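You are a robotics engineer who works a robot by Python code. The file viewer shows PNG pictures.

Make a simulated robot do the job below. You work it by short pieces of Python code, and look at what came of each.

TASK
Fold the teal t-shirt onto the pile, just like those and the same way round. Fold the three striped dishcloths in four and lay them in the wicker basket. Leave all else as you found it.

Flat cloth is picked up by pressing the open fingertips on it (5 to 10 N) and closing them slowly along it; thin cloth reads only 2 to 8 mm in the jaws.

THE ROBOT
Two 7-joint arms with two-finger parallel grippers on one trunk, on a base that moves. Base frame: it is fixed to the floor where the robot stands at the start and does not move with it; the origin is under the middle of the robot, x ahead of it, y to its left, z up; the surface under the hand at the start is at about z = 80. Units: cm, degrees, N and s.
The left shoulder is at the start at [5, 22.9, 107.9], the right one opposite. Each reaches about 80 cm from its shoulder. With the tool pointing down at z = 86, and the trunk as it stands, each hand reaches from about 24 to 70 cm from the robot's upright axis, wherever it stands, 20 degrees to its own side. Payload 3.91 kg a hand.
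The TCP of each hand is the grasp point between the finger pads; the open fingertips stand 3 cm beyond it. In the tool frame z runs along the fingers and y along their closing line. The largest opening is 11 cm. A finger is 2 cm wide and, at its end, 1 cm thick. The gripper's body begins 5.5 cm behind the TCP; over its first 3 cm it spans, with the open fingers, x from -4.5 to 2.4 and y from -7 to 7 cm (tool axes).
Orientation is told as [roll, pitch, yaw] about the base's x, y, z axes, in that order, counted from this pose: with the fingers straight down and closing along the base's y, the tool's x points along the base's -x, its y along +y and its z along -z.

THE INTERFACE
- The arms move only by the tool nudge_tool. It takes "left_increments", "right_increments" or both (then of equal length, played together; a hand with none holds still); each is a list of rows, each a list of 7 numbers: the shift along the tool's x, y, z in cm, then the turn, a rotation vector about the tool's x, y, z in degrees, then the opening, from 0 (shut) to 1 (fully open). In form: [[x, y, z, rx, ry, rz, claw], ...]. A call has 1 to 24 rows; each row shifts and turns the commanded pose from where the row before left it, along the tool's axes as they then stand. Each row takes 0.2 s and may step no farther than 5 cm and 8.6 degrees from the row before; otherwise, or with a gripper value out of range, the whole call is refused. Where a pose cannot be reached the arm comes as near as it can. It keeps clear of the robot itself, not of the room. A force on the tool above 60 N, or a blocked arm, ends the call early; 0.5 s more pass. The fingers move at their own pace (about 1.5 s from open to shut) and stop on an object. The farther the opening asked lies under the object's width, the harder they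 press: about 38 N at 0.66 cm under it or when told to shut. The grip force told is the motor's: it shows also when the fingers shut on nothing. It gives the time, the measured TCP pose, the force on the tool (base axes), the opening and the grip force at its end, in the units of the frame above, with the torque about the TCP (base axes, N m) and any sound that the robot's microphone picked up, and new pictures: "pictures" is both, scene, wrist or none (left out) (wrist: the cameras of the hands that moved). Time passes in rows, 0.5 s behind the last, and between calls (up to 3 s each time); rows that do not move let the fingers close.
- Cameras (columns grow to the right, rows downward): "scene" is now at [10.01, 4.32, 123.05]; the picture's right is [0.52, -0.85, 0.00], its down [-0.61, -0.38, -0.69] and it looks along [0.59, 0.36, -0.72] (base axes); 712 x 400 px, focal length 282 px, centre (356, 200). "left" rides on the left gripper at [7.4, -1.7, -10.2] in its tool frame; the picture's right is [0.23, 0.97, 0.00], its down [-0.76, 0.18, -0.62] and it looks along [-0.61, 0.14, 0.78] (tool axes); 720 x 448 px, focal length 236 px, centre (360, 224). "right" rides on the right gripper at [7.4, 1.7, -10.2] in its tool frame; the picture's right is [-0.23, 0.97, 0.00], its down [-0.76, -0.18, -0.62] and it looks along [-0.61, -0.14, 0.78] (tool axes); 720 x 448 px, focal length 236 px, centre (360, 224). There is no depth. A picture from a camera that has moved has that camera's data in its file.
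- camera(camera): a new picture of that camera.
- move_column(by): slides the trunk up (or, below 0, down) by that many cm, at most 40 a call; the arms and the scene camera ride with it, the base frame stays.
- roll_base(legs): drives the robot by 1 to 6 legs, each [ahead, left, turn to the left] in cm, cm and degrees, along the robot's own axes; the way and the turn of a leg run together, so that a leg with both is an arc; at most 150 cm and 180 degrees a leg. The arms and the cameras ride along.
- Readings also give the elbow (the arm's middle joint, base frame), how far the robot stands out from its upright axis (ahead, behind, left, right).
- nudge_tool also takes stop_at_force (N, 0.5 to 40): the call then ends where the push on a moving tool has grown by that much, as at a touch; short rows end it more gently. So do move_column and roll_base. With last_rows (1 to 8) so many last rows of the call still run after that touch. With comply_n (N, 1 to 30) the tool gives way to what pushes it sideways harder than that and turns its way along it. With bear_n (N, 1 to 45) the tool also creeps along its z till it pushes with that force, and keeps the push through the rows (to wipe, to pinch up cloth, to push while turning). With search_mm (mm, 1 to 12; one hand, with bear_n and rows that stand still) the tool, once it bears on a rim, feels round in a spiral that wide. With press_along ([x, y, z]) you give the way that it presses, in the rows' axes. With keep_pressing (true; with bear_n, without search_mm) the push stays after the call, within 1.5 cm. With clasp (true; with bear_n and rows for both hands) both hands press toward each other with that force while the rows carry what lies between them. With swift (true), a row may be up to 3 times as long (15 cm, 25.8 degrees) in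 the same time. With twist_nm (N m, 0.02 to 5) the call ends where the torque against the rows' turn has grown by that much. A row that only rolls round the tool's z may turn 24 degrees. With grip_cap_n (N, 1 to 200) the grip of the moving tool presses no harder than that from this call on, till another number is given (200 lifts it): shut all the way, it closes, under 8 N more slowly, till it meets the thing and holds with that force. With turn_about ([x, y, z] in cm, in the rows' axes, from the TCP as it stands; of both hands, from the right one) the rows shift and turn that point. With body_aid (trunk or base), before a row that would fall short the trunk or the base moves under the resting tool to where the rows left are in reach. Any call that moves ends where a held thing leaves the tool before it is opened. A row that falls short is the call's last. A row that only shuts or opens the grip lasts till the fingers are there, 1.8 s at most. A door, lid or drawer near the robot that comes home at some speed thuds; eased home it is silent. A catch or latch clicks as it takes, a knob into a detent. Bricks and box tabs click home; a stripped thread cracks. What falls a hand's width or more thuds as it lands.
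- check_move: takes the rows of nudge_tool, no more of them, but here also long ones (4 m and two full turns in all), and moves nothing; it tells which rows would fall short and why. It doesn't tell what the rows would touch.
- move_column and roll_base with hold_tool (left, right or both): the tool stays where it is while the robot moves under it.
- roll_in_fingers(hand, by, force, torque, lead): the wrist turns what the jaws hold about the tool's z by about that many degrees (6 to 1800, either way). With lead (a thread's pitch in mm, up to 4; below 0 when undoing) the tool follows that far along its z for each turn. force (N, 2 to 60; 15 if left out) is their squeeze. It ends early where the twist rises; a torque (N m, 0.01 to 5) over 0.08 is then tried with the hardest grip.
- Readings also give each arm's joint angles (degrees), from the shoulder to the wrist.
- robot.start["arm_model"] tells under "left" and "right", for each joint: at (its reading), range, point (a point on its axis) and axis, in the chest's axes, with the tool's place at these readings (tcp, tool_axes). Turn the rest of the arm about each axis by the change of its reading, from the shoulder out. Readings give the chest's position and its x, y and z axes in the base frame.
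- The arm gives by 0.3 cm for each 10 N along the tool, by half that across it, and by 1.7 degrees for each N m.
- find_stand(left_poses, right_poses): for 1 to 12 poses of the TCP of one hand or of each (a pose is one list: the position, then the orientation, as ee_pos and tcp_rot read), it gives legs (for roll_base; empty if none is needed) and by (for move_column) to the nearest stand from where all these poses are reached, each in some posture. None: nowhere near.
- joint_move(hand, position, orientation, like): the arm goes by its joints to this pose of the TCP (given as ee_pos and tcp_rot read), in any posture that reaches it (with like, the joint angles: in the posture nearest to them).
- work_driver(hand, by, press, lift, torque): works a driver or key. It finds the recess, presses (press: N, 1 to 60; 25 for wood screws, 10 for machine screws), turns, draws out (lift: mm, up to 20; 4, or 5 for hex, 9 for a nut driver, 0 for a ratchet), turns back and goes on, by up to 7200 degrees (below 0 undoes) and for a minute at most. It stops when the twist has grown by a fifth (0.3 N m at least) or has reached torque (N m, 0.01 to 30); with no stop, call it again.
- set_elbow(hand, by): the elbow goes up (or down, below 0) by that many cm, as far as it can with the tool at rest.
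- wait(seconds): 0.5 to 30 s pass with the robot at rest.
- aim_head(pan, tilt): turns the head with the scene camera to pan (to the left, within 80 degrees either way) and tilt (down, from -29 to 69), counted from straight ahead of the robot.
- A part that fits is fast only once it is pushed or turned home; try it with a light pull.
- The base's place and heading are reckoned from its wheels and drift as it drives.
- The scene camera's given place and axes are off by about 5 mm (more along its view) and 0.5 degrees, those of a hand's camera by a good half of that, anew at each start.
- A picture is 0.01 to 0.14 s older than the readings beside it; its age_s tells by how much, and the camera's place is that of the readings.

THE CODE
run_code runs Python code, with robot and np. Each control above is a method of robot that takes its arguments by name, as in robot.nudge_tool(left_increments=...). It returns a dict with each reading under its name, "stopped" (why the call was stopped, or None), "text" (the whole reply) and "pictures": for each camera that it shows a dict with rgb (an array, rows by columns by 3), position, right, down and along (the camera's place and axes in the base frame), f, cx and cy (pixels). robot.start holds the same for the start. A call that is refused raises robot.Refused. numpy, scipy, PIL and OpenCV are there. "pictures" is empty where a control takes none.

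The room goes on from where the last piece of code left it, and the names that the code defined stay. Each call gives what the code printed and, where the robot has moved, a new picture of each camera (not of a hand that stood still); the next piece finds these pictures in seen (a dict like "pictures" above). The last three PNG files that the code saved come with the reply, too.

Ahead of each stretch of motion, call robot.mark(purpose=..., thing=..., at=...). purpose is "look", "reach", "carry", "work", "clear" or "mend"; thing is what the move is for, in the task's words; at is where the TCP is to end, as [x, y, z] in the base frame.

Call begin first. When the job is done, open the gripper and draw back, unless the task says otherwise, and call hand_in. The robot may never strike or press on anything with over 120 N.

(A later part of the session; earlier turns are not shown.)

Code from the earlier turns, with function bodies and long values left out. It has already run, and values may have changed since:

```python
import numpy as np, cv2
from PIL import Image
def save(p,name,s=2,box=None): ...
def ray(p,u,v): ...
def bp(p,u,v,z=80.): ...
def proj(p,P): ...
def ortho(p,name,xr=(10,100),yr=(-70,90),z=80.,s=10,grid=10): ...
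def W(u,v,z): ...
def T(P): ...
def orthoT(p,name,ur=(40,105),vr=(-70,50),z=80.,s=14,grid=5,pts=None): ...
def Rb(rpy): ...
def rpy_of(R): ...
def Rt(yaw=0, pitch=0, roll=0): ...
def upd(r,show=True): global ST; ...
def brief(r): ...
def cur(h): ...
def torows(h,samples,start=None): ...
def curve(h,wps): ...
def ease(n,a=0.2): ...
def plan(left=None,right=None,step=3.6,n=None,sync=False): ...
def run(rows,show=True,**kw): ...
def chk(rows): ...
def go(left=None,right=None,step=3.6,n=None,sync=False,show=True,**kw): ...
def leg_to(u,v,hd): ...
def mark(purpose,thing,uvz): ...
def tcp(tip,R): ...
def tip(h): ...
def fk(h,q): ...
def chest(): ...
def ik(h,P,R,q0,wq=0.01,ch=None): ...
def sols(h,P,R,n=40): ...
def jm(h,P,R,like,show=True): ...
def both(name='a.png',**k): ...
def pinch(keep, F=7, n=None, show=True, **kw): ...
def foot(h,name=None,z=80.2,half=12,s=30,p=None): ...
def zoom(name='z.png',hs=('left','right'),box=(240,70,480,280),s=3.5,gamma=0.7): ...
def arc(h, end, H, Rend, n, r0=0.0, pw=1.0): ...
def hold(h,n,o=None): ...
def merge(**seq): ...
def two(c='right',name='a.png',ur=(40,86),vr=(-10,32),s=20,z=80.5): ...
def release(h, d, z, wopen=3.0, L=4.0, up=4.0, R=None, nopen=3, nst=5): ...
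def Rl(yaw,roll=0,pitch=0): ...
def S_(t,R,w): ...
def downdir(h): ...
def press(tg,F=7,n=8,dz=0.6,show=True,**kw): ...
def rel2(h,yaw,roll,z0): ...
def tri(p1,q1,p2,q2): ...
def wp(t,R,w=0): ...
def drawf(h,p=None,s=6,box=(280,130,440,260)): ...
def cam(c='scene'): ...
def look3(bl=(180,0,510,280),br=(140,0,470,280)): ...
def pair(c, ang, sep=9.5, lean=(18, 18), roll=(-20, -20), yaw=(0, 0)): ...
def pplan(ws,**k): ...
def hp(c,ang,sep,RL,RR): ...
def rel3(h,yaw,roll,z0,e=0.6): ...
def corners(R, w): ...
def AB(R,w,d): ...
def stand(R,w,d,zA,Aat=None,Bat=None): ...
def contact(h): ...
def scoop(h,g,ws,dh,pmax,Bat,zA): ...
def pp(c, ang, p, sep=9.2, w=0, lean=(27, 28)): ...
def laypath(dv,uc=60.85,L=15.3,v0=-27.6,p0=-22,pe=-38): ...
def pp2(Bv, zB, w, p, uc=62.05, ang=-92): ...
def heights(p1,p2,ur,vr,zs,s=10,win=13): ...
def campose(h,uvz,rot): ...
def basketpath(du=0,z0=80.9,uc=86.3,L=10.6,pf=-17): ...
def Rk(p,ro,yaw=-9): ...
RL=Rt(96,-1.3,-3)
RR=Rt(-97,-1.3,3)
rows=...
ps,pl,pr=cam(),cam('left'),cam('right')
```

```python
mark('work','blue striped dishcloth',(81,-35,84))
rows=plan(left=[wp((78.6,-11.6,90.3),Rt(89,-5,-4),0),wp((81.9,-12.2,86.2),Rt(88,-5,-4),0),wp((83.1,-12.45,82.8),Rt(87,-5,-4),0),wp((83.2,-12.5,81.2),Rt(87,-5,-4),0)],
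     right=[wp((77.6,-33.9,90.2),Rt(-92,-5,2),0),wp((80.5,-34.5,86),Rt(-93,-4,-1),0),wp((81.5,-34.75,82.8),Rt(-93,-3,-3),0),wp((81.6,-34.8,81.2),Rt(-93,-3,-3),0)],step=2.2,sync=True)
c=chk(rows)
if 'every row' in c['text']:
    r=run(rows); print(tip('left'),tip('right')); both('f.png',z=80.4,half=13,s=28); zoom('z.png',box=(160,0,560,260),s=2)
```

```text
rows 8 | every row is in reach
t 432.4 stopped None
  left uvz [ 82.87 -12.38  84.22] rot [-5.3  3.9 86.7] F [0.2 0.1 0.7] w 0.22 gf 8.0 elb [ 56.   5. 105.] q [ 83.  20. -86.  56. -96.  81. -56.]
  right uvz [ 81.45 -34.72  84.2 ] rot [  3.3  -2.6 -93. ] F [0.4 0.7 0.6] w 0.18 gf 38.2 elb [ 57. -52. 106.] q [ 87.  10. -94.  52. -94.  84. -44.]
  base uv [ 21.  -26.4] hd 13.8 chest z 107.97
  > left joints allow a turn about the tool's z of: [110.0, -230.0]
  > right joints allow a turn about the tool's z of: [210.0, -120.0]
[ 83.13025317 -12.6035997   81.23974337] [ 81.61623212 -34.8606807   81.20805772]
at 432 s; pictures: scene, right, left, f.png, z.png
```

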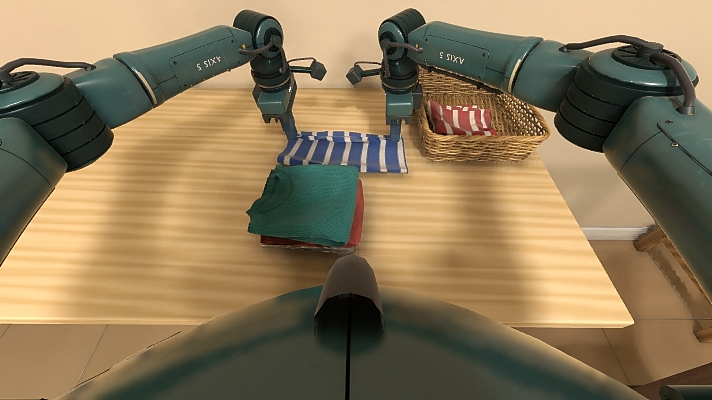

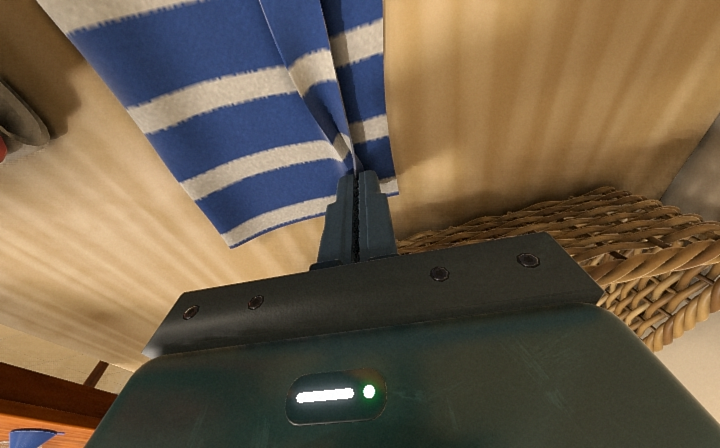

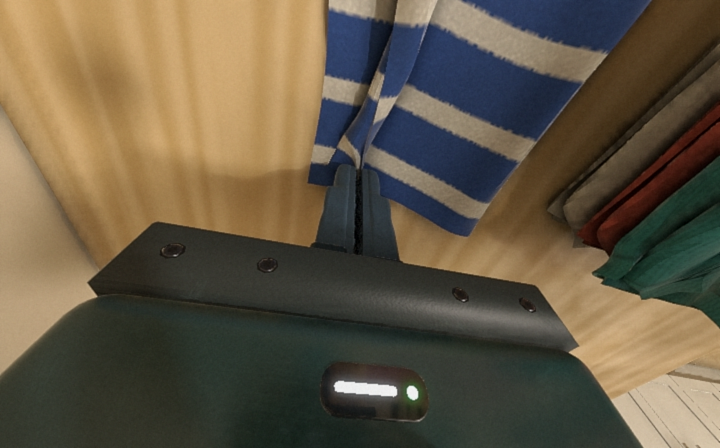

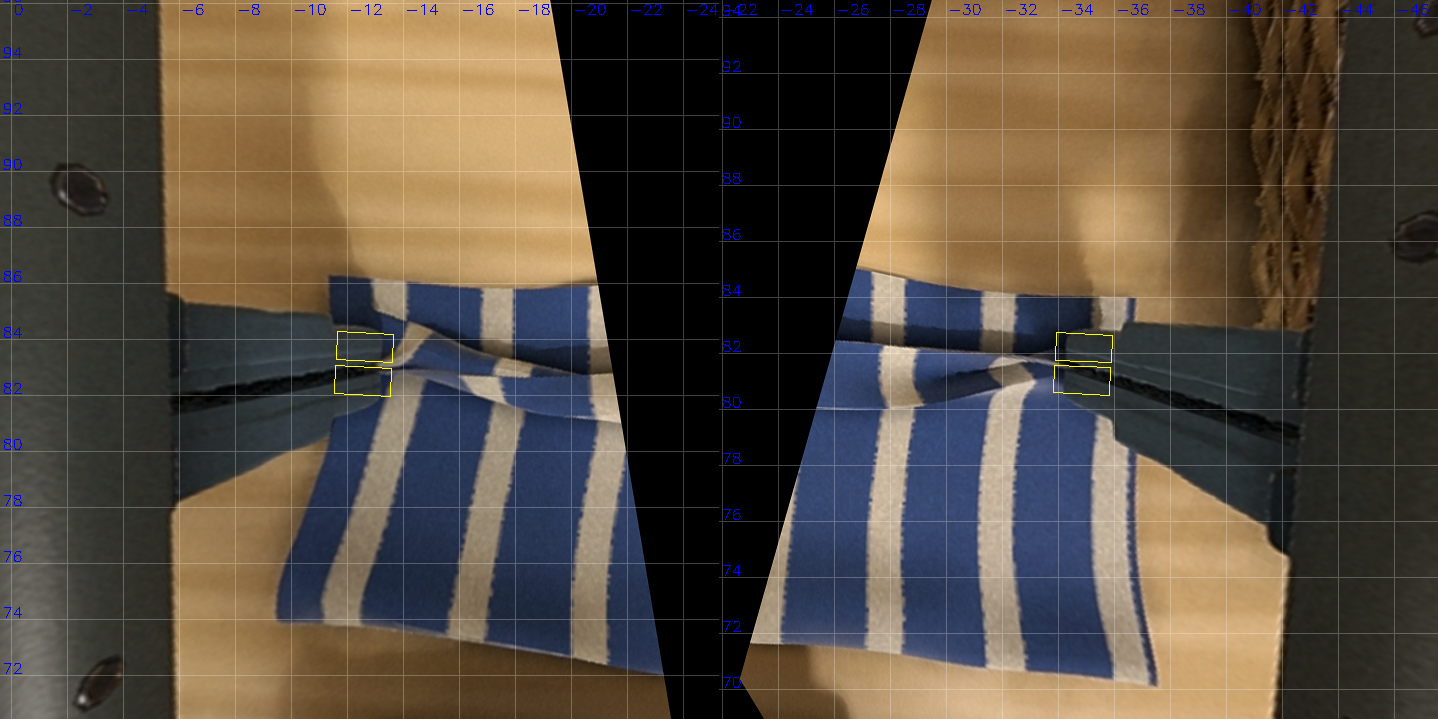

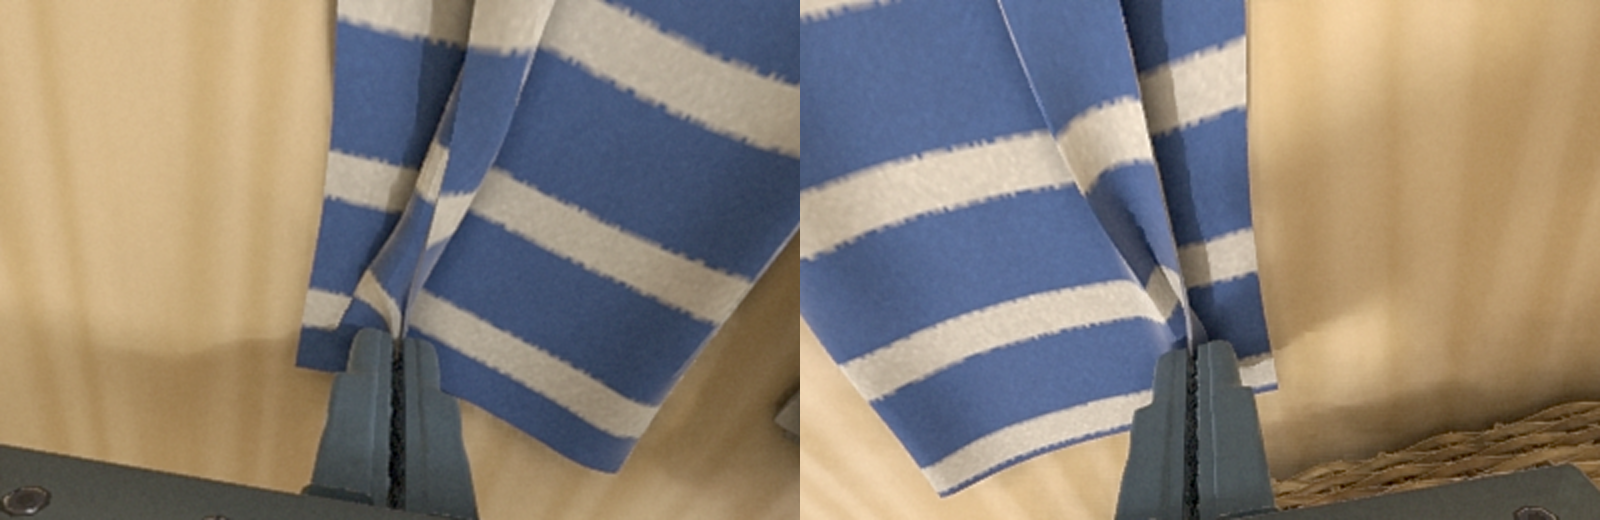

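```python
mark('clear','blue striped dishcloth',(84,-35,88))
rows=merge(left=release('left',(1,0),81.1,wopen=2.2,L=0.4,up=4,nst=2,R=Rt(87,-7,-4)),right=release('right',(1,0),81.0,wopen=2.2,L=1.2,up=4,nst=2,R=Rt(-93,-8,-3)))
c=chk(rows); r=run(rows,False)
RL=Rt(-7,-8,-4)
rows=plan(left=[wp((83,-11.5,87),Rt(45,-8,-4),2.8),wp((79.8,-11.2,84),RL,3.2)],right=[wp((78,-40,94),Rt(-70,-6,0),3),wp((66,-48,97),Rt(-20,0,0),3.6)])
c=chk(rows)
if 'every row' in c['text']:
    mark('reach','blue striped dishcloth',(79.5,-11,87)); r=run(rows); foot('left','f.png',z=80.4,half=10,s=36); ps=cam(); orthoT(ps,'o.png',ur=(64,92),vr=(-42,-4),s=26,z=80.5,grid=2)
```

```text
rows 8 | every row is in reach
rows 18 | every row is in reach
t 438.4 stopped None
  left uvz [ 79.44 -10.99  86.92] rot [-2.9 -8.1 -7.4] F [0.3 0.3 0.1] w 3.07 gf 0.1 elb [ 54.  10. 106.] q [  86.   29.  -88.   74.  -96.   81. -142.]
  right uvz [ 66.05 -48.04  99.97] rot [  0.1   0.4 -19.9] F [0.5 0.2 0. ] w 3.59 gf 0.0 elb [ 48. -71. 112.] q [ 101.   48.  -84.  102.  -79.  102. -105.]
  base uv [ 21.  -26.4] hd 13.8 chest z 107.92
  > left joints allow a turn about the tool's z of: [30.0, -310.0]
  > right joints allow a turn about the tool's z of: [280.0, -60.0]
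at 438 s; pictures: scene, right, left, f.png, o.png
```

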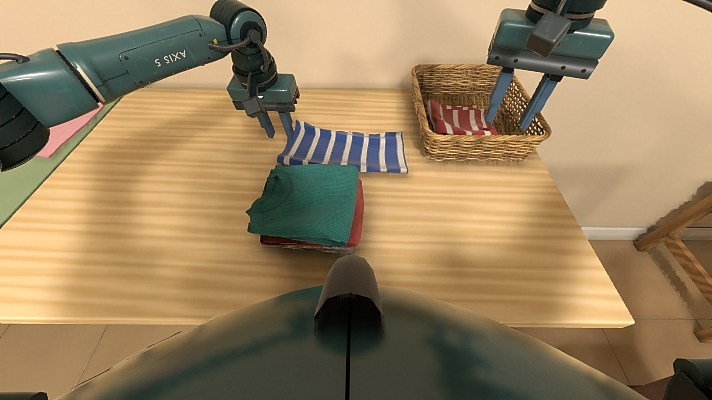

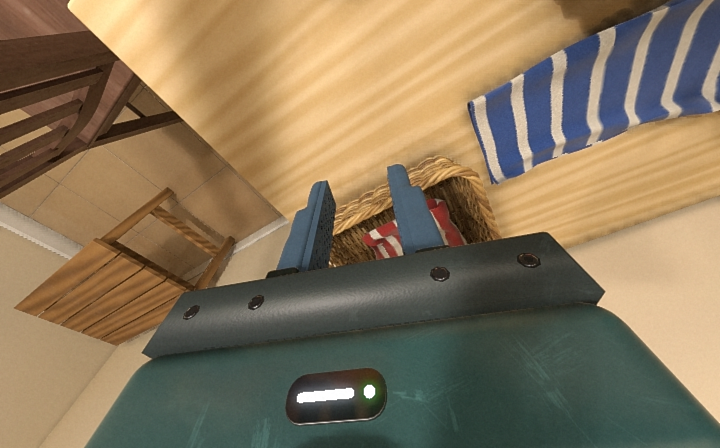

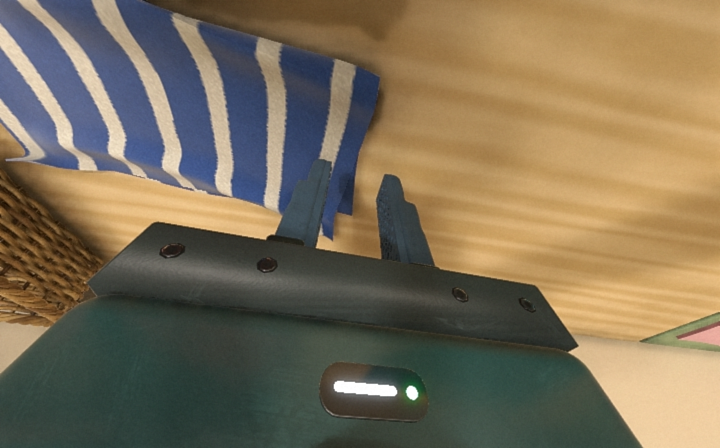

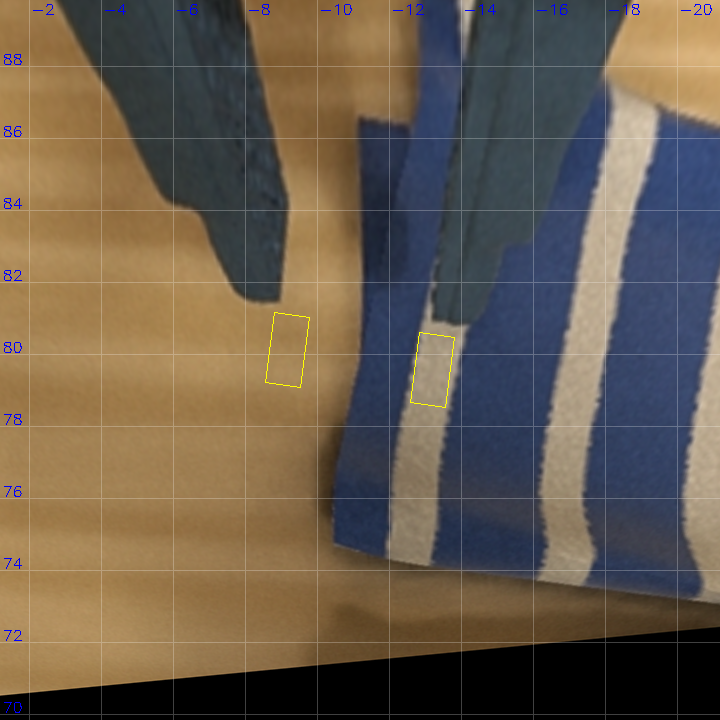

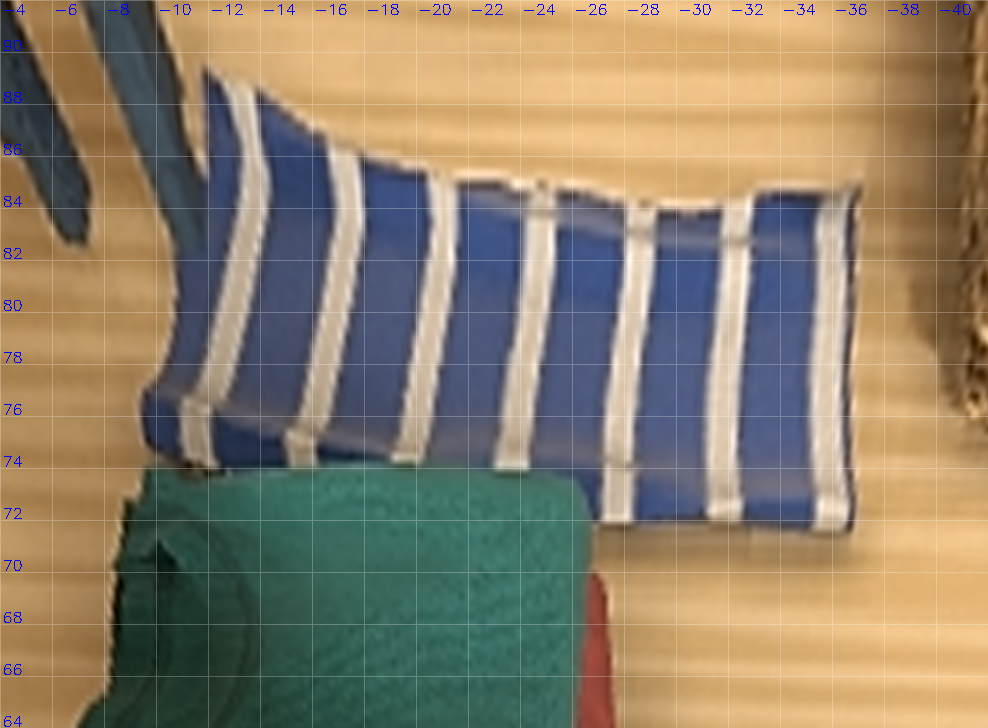

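```python
RL=Rl(-7,-4,-4)
r=go(left=[wp((80.2,-12.4,80.9),RL,3.2)],n=3,show=False)
r=press({'left':None},F=6,n=5,dz=0.55,show=False); print(tip('left'),contact('left'))
r=pinch({'left':(-0.12,-0.99)},F=6); print(tip('left'))
zoom('z0.png',hs=('left',),box=(220,40,500,260),s=3)
rows={'left':arc('left',(77.8,-33.9,81.7),9.8,Rl(-7,5,-13),14)}; c=chk(rows)
if 'every row' in c['text'] and r['left_gripper_width']>0.2:
    mark('work','blue striped dishcloth',(77.2,-34.1,84.6)); r=run({'left':rows['left'][:7]}); print(tip('left'))
    zoom('z.png',hs=('left',),box=(160,20,560,300),s=3); save(cam(),'s.png',6,(270,70,440,190))
```

```text
[ 80.17813099 -12.42658016  80.37612805] [-1.2  0.7 -0.8]
t 443.0 stopped None
  left uvz [ 79.87 -13.49  83.37] rot [-4.5 -4.2 -7. ] F [-0.1  1.8  5.9] w 0.48 gf 38.1 elb [ 55.   7. 104.] q [  83.   23.  -88.   66.  -94.   80. -144.]
  right uvz [ 66.01 -48.   100.  ] rot [  0.1   0.4 -20. ] F [0.2 0.  0. ] w 3.59 gf 0.0 elb [ 48. -71. 112.] q [ 101.   48.  -84.  102.  -79.  102. -105.]
  base uv [ 21.  -26.4] hd 13.8 chest z 107.9
  > left joints allow a turn about the tool's z of: [20.0, -320.0]
[ 80.0569756  -13.75298666  80.38727973]
rows 14 | every row is in reach
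t 444.8 stopped None
  left uvz [ 78.37 -23.96  93.47] rot [ 0.5 -8.8 -6.6] F [0.2 0.5 0.3] w 0.44 gf 38.0 elb [ 57.  -0. 110.] q [  94.   10.  -87.   66.  -95.   89. -130.]
  right uvz [ 66.05 -48.05  99.99] rot [  0.1   0.4 -20. ] F [0.2 0.  0. ] w 3.59 gf 0.1 elb [ 48. -71. 112.] q [ 101.   48.  -84.  102.  -79.  102. -105.]
  base uv [ 21.  -26.4] hd 13.8 chest z 107.91
  > left joints allow a turn about the tool's z of: [40.0, -300.0]
[ 78.83006485 -23.98819975  90.50542774]
at 445 s; pictures: scene, left, z0.png, z.png, s.png
```

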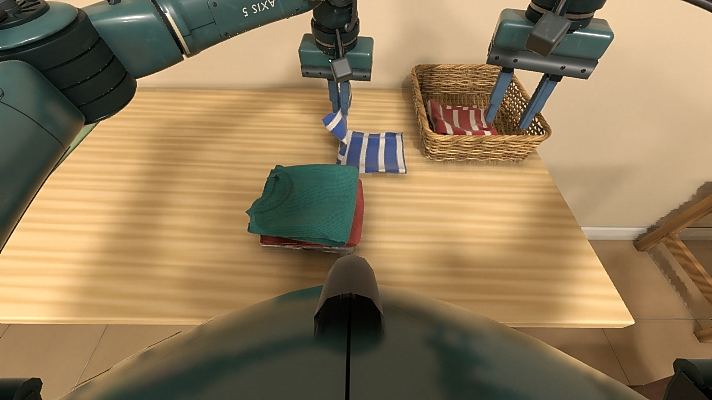

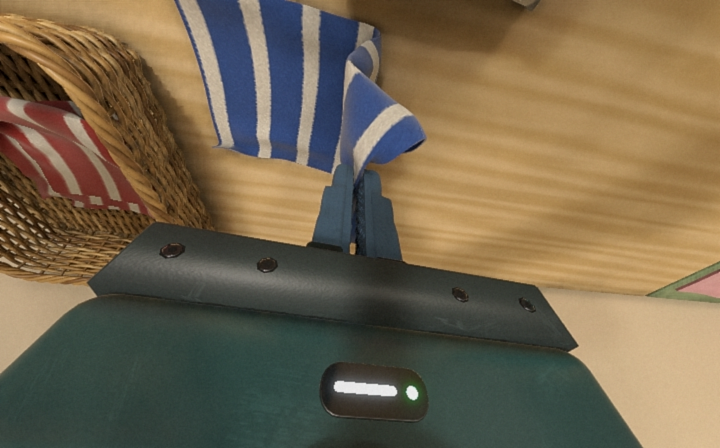

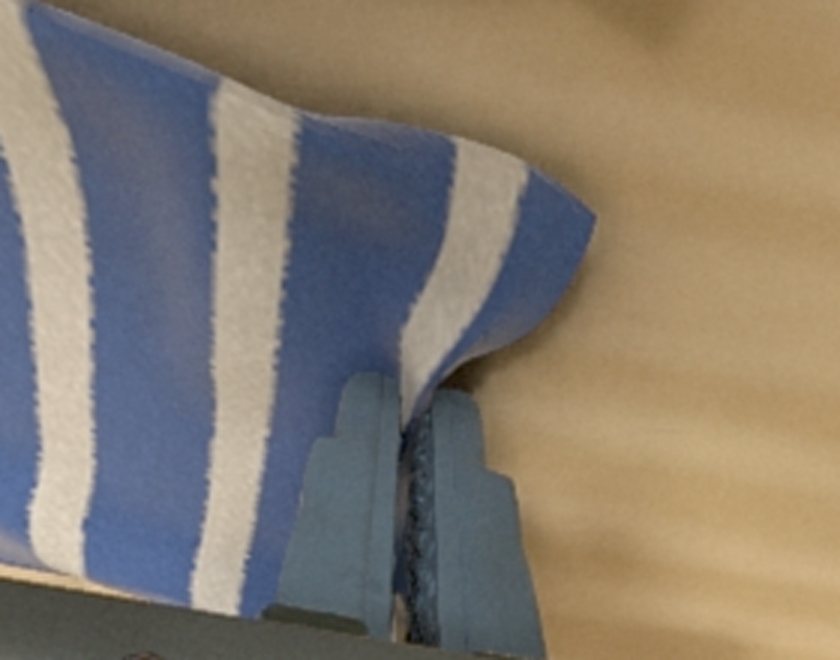

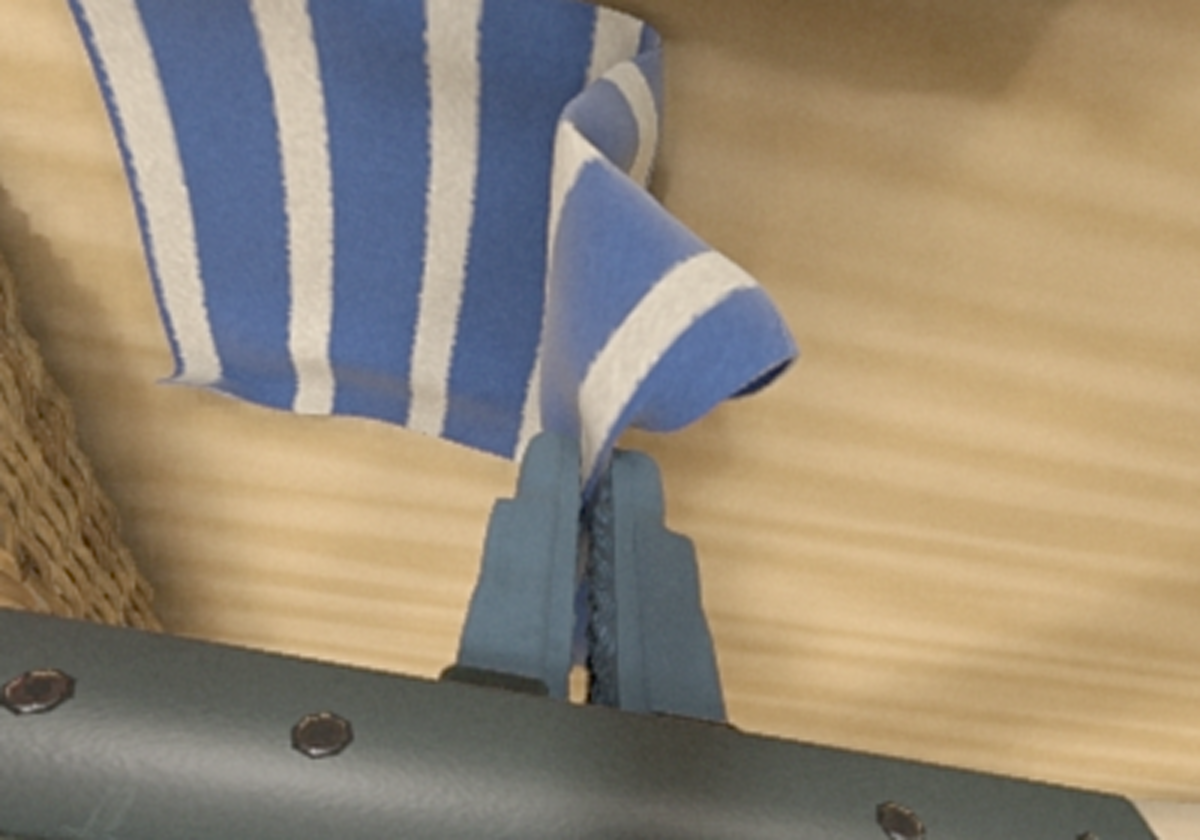

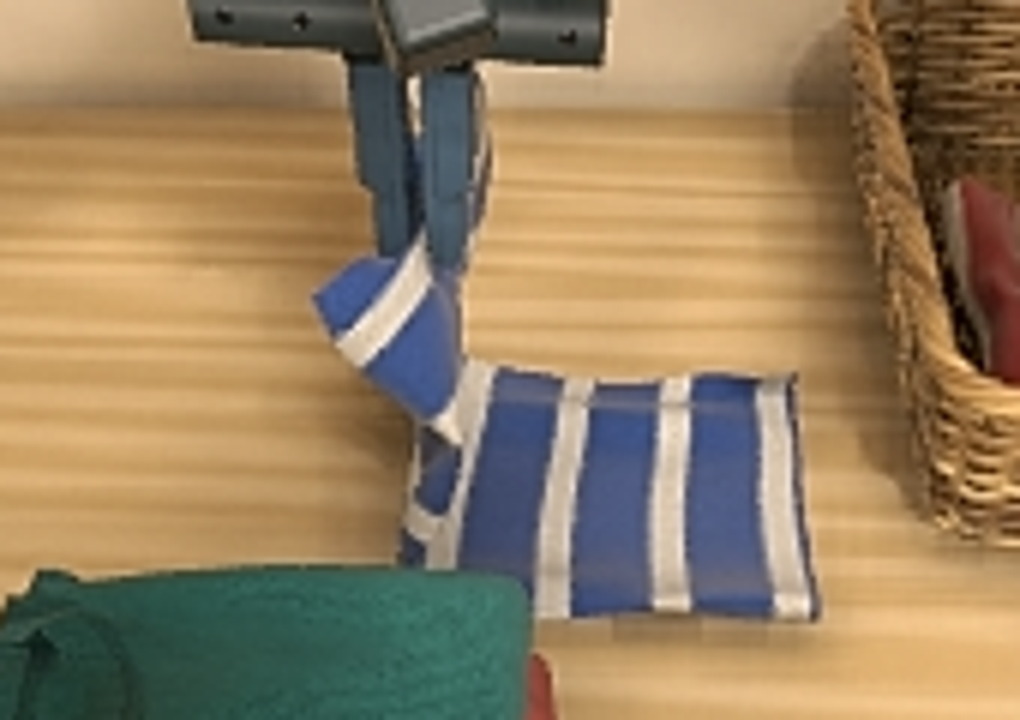

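```python
print(brief() if callable(brief) and brief.__code__.co_argcount==0 else '')
print(len(rows['left']))
p=cam('scene'); save(p,'s.png',2)
save(cam('left'),'l.png',1.5)
```

```text
14
at 445 s; pictures: s.png, l.png
```

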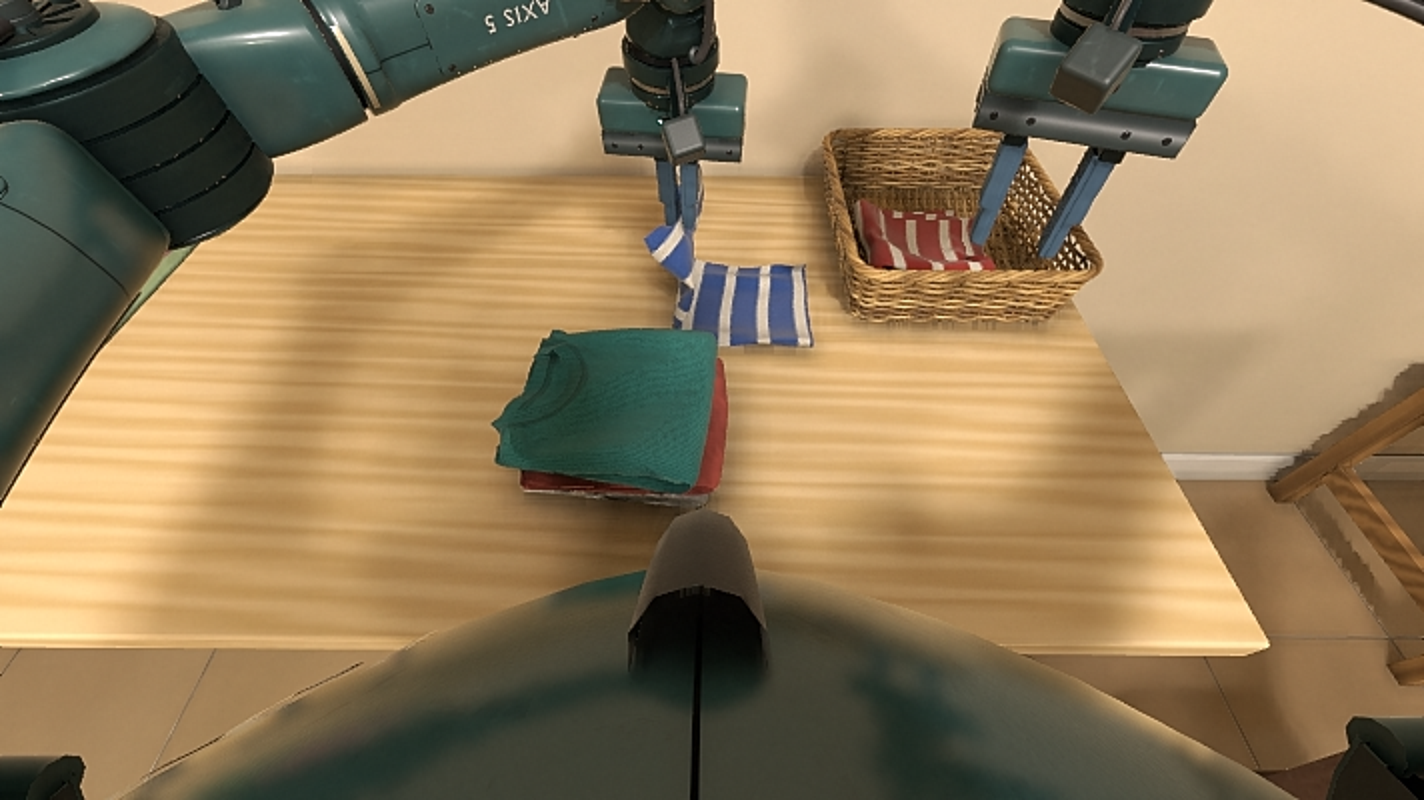

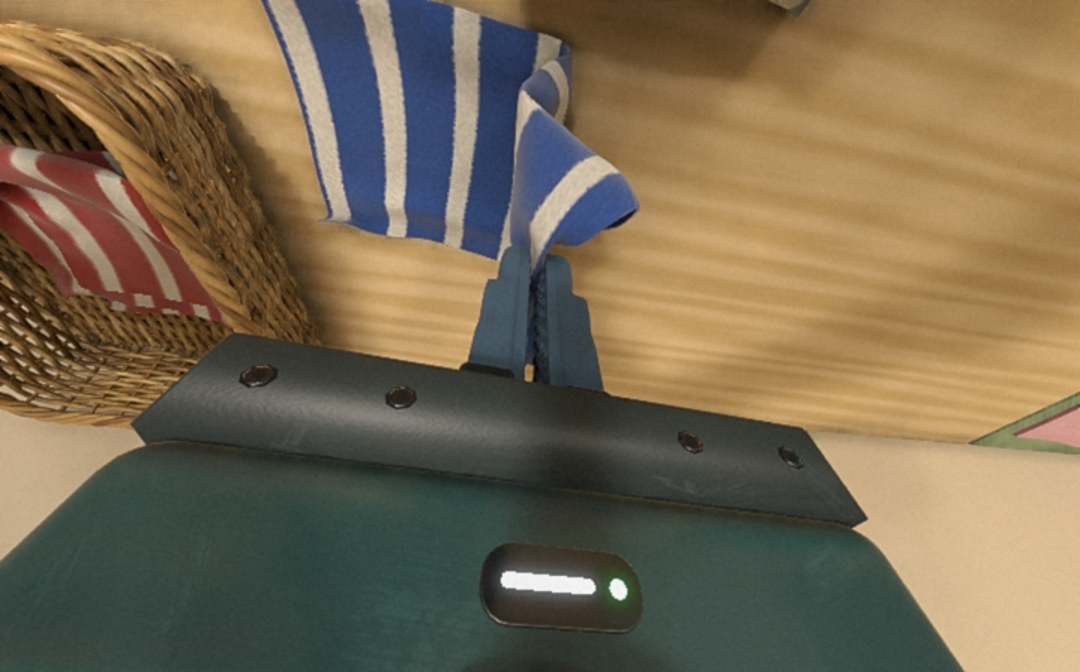

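```python
print(tip('left'),tip('right'))
c=chk({'left':rows['left'][7:]}); print(c['text'][:300])
run({'left':rows['left'][7:]})
p=cam('scene'); save(p,'s.png',5,(290,50,480,200))
save(cam('left'),'l.png',1.5)
```

```text
[ 78.83006485 -23.98819975  90.50542774] [ 66.03071268 -48.03368437  96.99007768]
rows 7 | every row is in reach
every row is in reach
t 447.2 stopped None
  left uvz [ 76.99 -34.2   84.19] rot [  5.3 -13.   -7.2] F [-0.   0.4  0.6] w 0.44 gf 37.6 elb [ 56. -10. 106.] q [  86.   -9.  -96.   52. -104.   81. -123.]
  right uvz [ 66.05 -48.01 100.  ] rot [  0.1   0.4 -20. ] F [-0.  -0.2  0. ] w 3.59 gf 0.1 elb [ 48. -71. 112.] q [ 101.   48.  -84.  102.  -79.  102. -105.]
  base uv [ 21.  -26.4] hd 13.8 chest z 107.92
  > left joints allow a turn about the tool's z of: [50.0, -300.0]
at 447 s; pictures: scene, left, s.png, l.png
```

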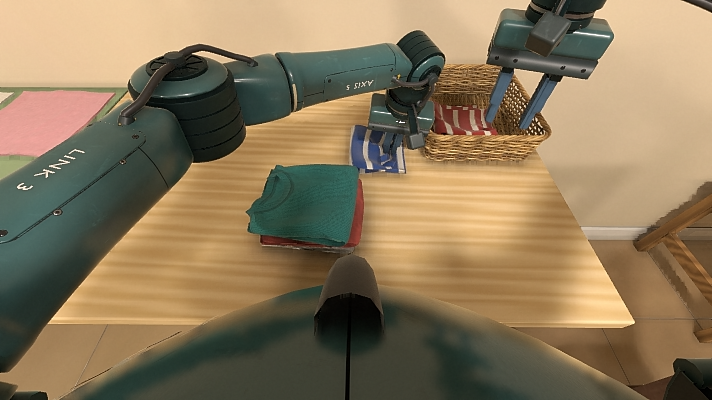

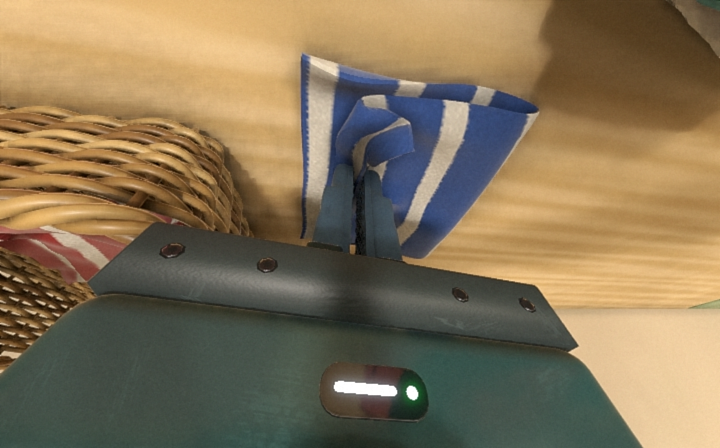

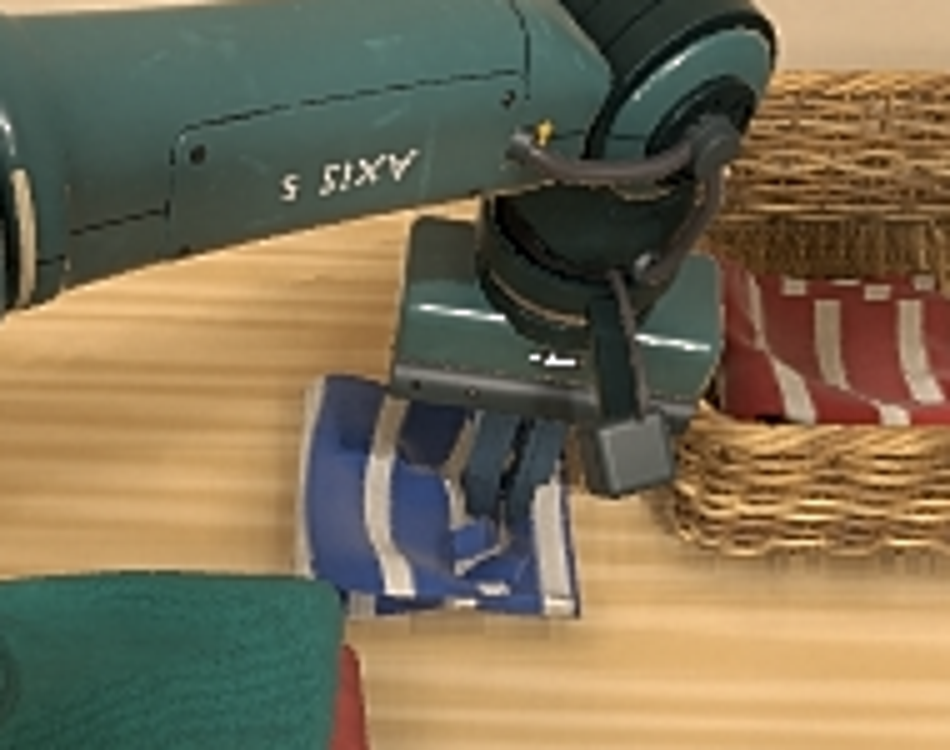

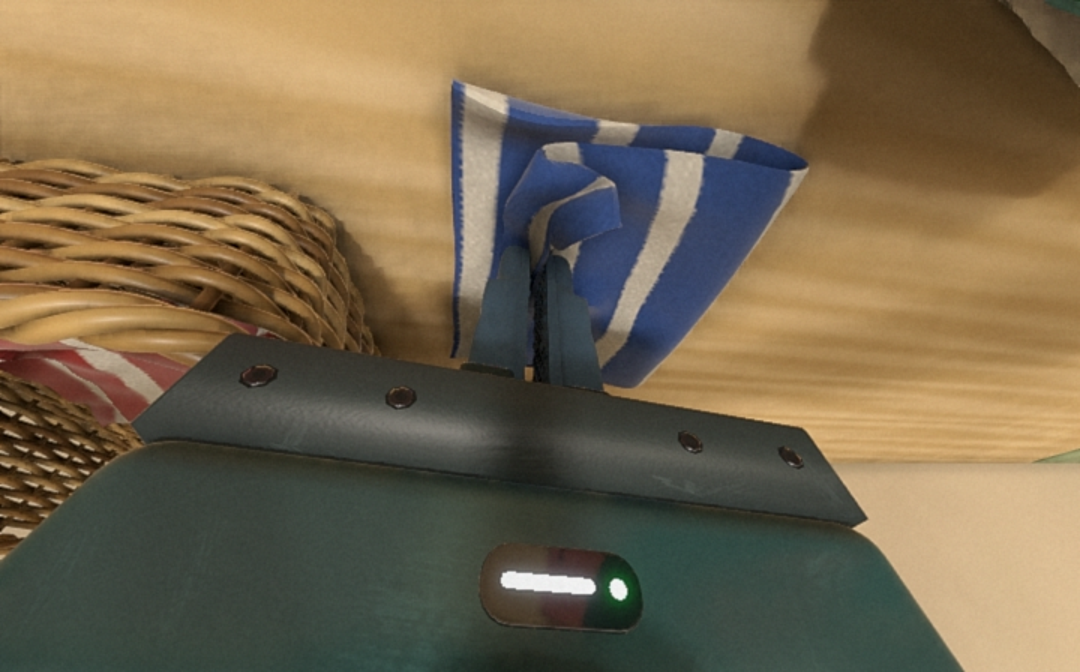

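```python
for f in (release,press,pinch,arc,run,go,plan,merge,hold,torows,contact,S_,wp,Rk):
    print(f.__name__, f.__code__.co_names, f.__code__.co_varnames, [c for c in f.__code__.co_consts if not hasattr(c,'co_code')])
import dis
dis.dis(release)
```

```text
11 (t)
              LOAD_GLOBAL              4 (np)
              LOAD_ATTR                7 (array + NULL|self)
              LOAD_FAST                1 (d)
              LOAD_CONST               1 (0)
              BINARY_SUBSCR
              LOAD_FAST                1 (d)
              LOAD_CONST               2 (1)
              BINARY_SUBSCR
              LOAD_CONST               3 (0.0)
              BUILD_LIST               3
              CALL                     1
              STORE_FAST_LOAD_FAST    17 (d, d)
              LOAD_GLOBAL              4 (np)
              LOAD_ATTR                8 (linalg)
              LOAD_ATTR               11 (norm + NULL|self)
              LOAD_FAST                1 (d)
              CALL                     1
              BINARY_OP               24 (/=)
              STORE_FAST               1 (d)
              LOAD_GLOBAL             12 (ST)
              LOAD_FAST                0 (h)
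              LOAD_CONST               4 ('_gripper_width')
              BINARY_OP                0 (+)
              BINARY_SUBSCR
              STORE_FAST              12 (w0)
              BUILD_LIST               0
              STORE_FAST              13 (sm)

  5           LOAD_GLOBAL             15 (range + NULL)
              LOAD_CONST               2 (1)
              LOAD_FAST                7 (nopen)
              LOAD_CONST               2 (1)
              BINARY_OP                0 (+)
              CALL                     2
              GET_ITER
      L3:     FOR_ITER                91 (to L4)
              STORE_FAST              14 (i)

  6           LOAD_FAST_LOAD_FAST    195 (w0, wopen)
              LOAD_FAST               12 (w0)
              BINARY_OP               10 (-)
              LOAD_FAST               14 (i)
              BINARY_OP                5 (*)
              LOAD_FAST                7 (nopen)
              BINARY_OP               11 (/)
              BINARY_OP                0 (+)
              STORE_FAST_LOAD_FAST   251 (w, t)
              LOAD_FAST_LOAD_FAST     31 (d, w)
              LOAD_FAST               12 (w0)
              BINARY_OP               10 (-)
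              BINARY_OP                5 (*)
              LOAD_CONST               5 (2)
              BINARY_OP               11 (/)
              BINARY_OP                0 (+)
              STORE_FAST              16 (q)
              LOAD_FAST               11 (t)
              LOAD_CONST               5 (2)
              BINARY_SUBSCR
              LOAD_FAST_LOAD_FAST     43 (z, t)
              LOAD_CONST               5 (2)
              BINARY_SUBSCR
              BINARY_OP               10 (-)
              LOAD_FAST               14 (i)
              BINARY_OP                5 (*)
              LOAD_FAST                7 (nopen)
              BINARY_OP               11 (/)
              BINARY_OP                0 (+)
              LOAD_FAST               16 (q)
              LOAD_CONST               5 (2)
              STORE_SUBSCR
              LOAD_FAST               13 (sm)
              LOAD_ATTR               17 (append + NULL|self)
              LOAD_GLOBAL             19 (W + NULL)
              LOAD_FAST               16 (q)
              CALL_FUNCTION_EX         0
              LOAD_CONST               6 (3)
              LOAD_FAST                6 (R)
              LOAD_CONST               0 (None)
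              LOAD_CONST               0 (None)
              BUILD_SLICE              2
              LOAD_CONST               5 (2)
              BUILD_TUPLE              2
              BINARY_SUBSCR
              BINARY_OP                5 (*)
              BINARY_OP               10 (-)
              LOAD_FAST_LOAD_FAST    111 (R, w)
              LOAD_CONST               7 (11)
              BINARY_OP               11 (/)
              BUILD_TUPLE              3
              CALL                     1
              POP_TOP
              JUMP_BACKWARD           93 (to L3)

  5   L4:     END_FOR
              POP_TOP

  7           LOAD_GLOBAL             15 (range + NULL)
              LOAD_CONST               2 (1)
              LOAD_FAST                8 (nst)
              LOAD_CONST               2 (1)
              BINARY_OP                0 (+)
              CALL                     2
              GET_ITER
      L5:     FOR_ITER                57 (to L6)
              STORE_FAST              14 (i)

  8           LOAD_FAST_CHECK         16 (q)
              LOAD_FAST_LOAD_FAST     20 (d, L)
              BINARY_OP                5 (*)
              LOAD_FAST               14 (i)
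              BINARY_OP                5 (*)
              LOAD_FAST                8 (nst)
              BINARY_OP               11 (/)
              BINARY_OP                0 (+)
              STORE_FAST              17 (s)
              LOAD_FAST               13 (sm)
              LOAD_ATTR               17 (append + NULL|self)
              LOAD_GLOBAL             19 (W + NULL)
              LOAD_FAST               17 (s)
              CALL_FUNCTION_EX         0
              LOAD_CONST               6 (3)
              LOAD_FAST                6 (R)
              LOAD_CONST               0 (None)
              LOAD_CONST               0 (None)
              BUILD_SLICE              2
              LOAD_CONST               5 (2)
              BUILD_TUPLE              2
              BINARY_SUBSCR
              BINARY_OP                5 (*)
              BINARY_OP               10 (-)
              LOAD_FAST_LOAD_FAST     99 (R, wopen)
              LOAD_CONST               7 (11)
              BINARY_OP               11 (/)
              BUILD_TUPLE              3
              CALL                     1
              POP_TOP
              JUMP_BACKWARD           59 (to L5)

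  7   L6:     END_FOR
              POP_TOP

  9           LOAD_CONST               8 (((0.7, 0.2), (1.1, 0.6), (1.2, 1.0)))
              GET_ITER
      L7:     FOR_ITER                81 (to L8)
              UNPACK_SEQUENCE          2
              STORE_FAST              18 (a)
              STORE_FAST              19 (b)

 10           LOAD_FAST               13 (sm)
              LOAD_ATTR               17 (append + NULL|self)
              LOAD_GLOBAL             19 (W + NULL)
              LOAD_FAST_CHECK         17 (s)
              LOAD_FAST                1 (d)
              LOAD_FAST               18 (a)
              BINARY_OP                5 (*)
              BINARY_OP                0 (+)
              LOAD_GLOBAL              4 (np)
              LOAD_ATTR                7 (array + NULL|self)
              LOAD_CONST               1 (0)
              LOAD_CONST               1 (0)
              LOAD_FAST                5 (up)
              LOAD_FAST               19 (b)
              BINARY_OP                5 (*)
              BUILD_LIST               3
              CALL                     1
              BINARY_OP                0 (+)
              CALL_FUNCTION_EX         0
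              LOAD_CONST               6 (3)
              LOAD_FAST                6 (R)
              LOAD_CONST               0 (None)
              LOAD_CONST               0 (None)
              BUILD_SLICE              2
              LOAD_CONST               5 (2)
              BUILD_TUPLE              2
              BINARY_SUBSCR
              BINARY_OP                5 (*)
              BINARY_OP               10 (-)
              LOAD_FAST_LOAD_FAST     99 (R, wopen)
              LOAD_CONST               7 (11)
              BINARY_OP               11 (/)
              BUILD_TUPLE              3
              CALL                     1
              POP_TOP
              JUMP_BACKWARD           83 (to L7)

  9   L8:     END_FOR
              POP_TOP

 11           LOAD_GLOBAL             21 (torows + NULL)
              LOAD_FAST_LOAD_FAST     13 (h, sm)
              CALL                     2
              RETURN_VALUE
at 447 s; pictures: none, as the robot has not moved
```

```python
r=release('left',(-0.25,-1),81.45,wopen=2.6,L=2.6,up=4,nst=4,R=Rl(-7,3,-18))
c=chk({'left':r}); print(c['text'][:500])
if 'every row' in c['text']:
    mark('clear','blue striped dishcloth',(76.6,-38.5,85.5))
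    run({'left':r})
    p=cam('scene'); save(p,'s.png',5,(290,50,480,200))
    save(cam('left'),'l.png',1.5)
```

```text
rows 10 | every row is in reach
every row is in reach
t 449.5 stopped None
  left uvz [ 75.67 -38.72  88.32] rot [  2.8 -18.   -6.6] F [0.2 0.7 0.5] w 2.59 gf 0.1 elb [ 56. -12. 108.] q [  90.  -13.  -94.   53. -105.   81. -118.]
  right uvz [ 66.05 -48.01 100.  ] rot [  0.1   0.4 -20. ] F [ 0.1 -0.   0.1] w 3.59 gf 0.2 elb [ 48. -71. 112.] q [ 101.   48.  -84.  102.  -79.  102. -105.]
  base uv [ 21.  -26.4] hd 13.8 chest z 107.91
  > left joints allow a turn about the tool's z of: [50.0, -300.0]
at 450 s; pictures: scene, left, s.png, l.png
```

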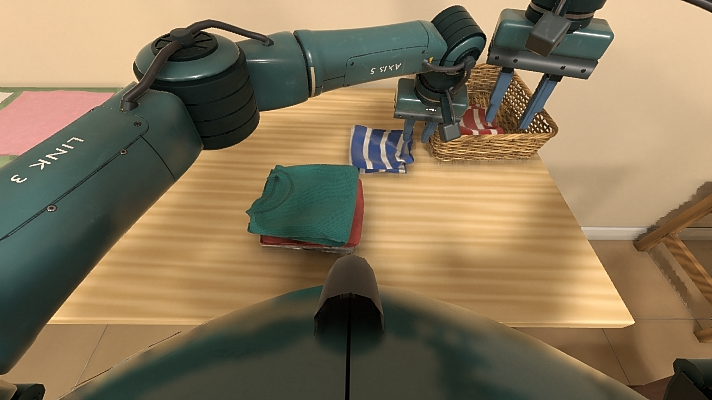

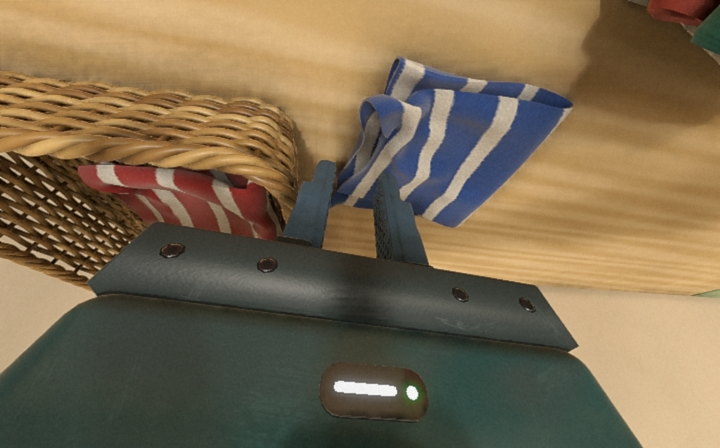

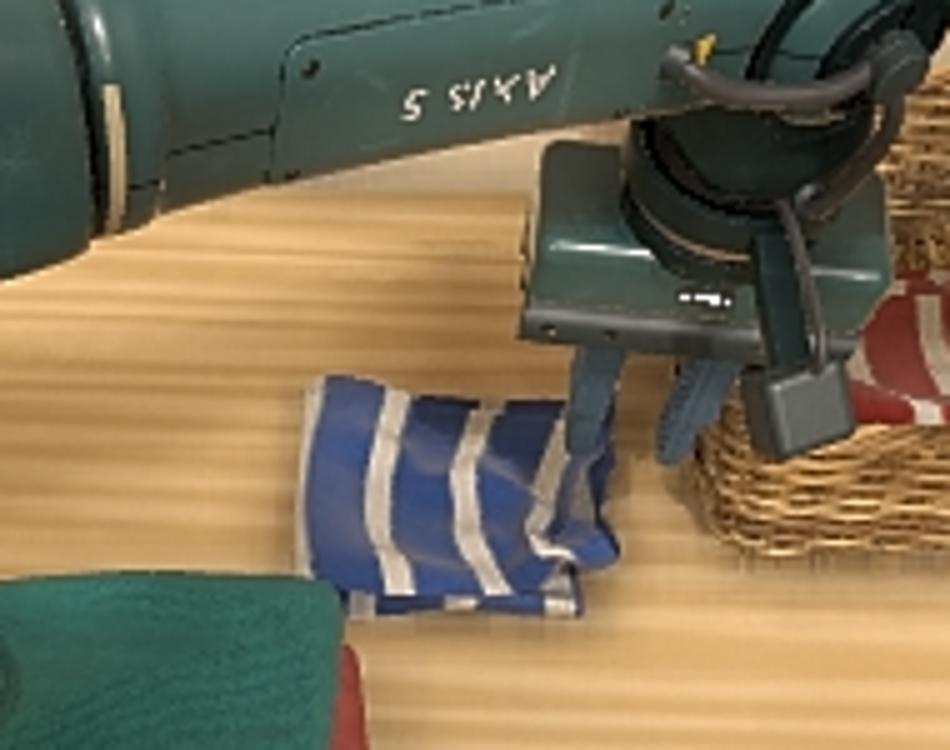

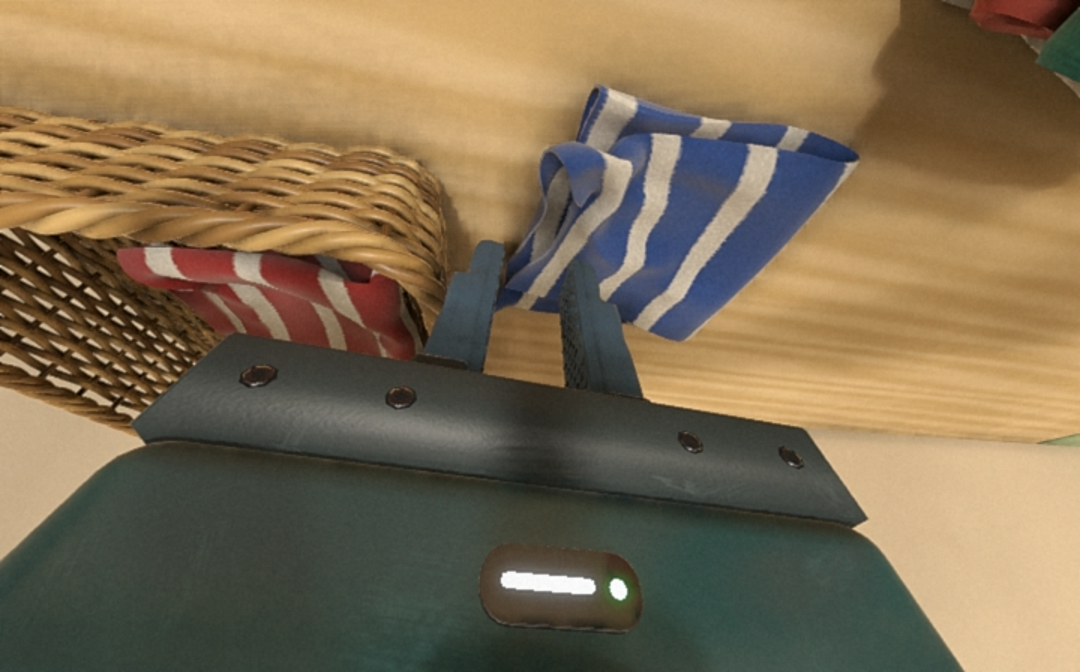

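```python
pl=cam('left'); save(pl,'l.png',5,(300,40,520,240))
pr=cam('right'); save(pr,'r.png',1.5)
ps=cam('scene'); save(ps,'s.png',10,(345,115,430,185))
```

```text
at 450 s; pictures: l.png, r.png, s.png
```

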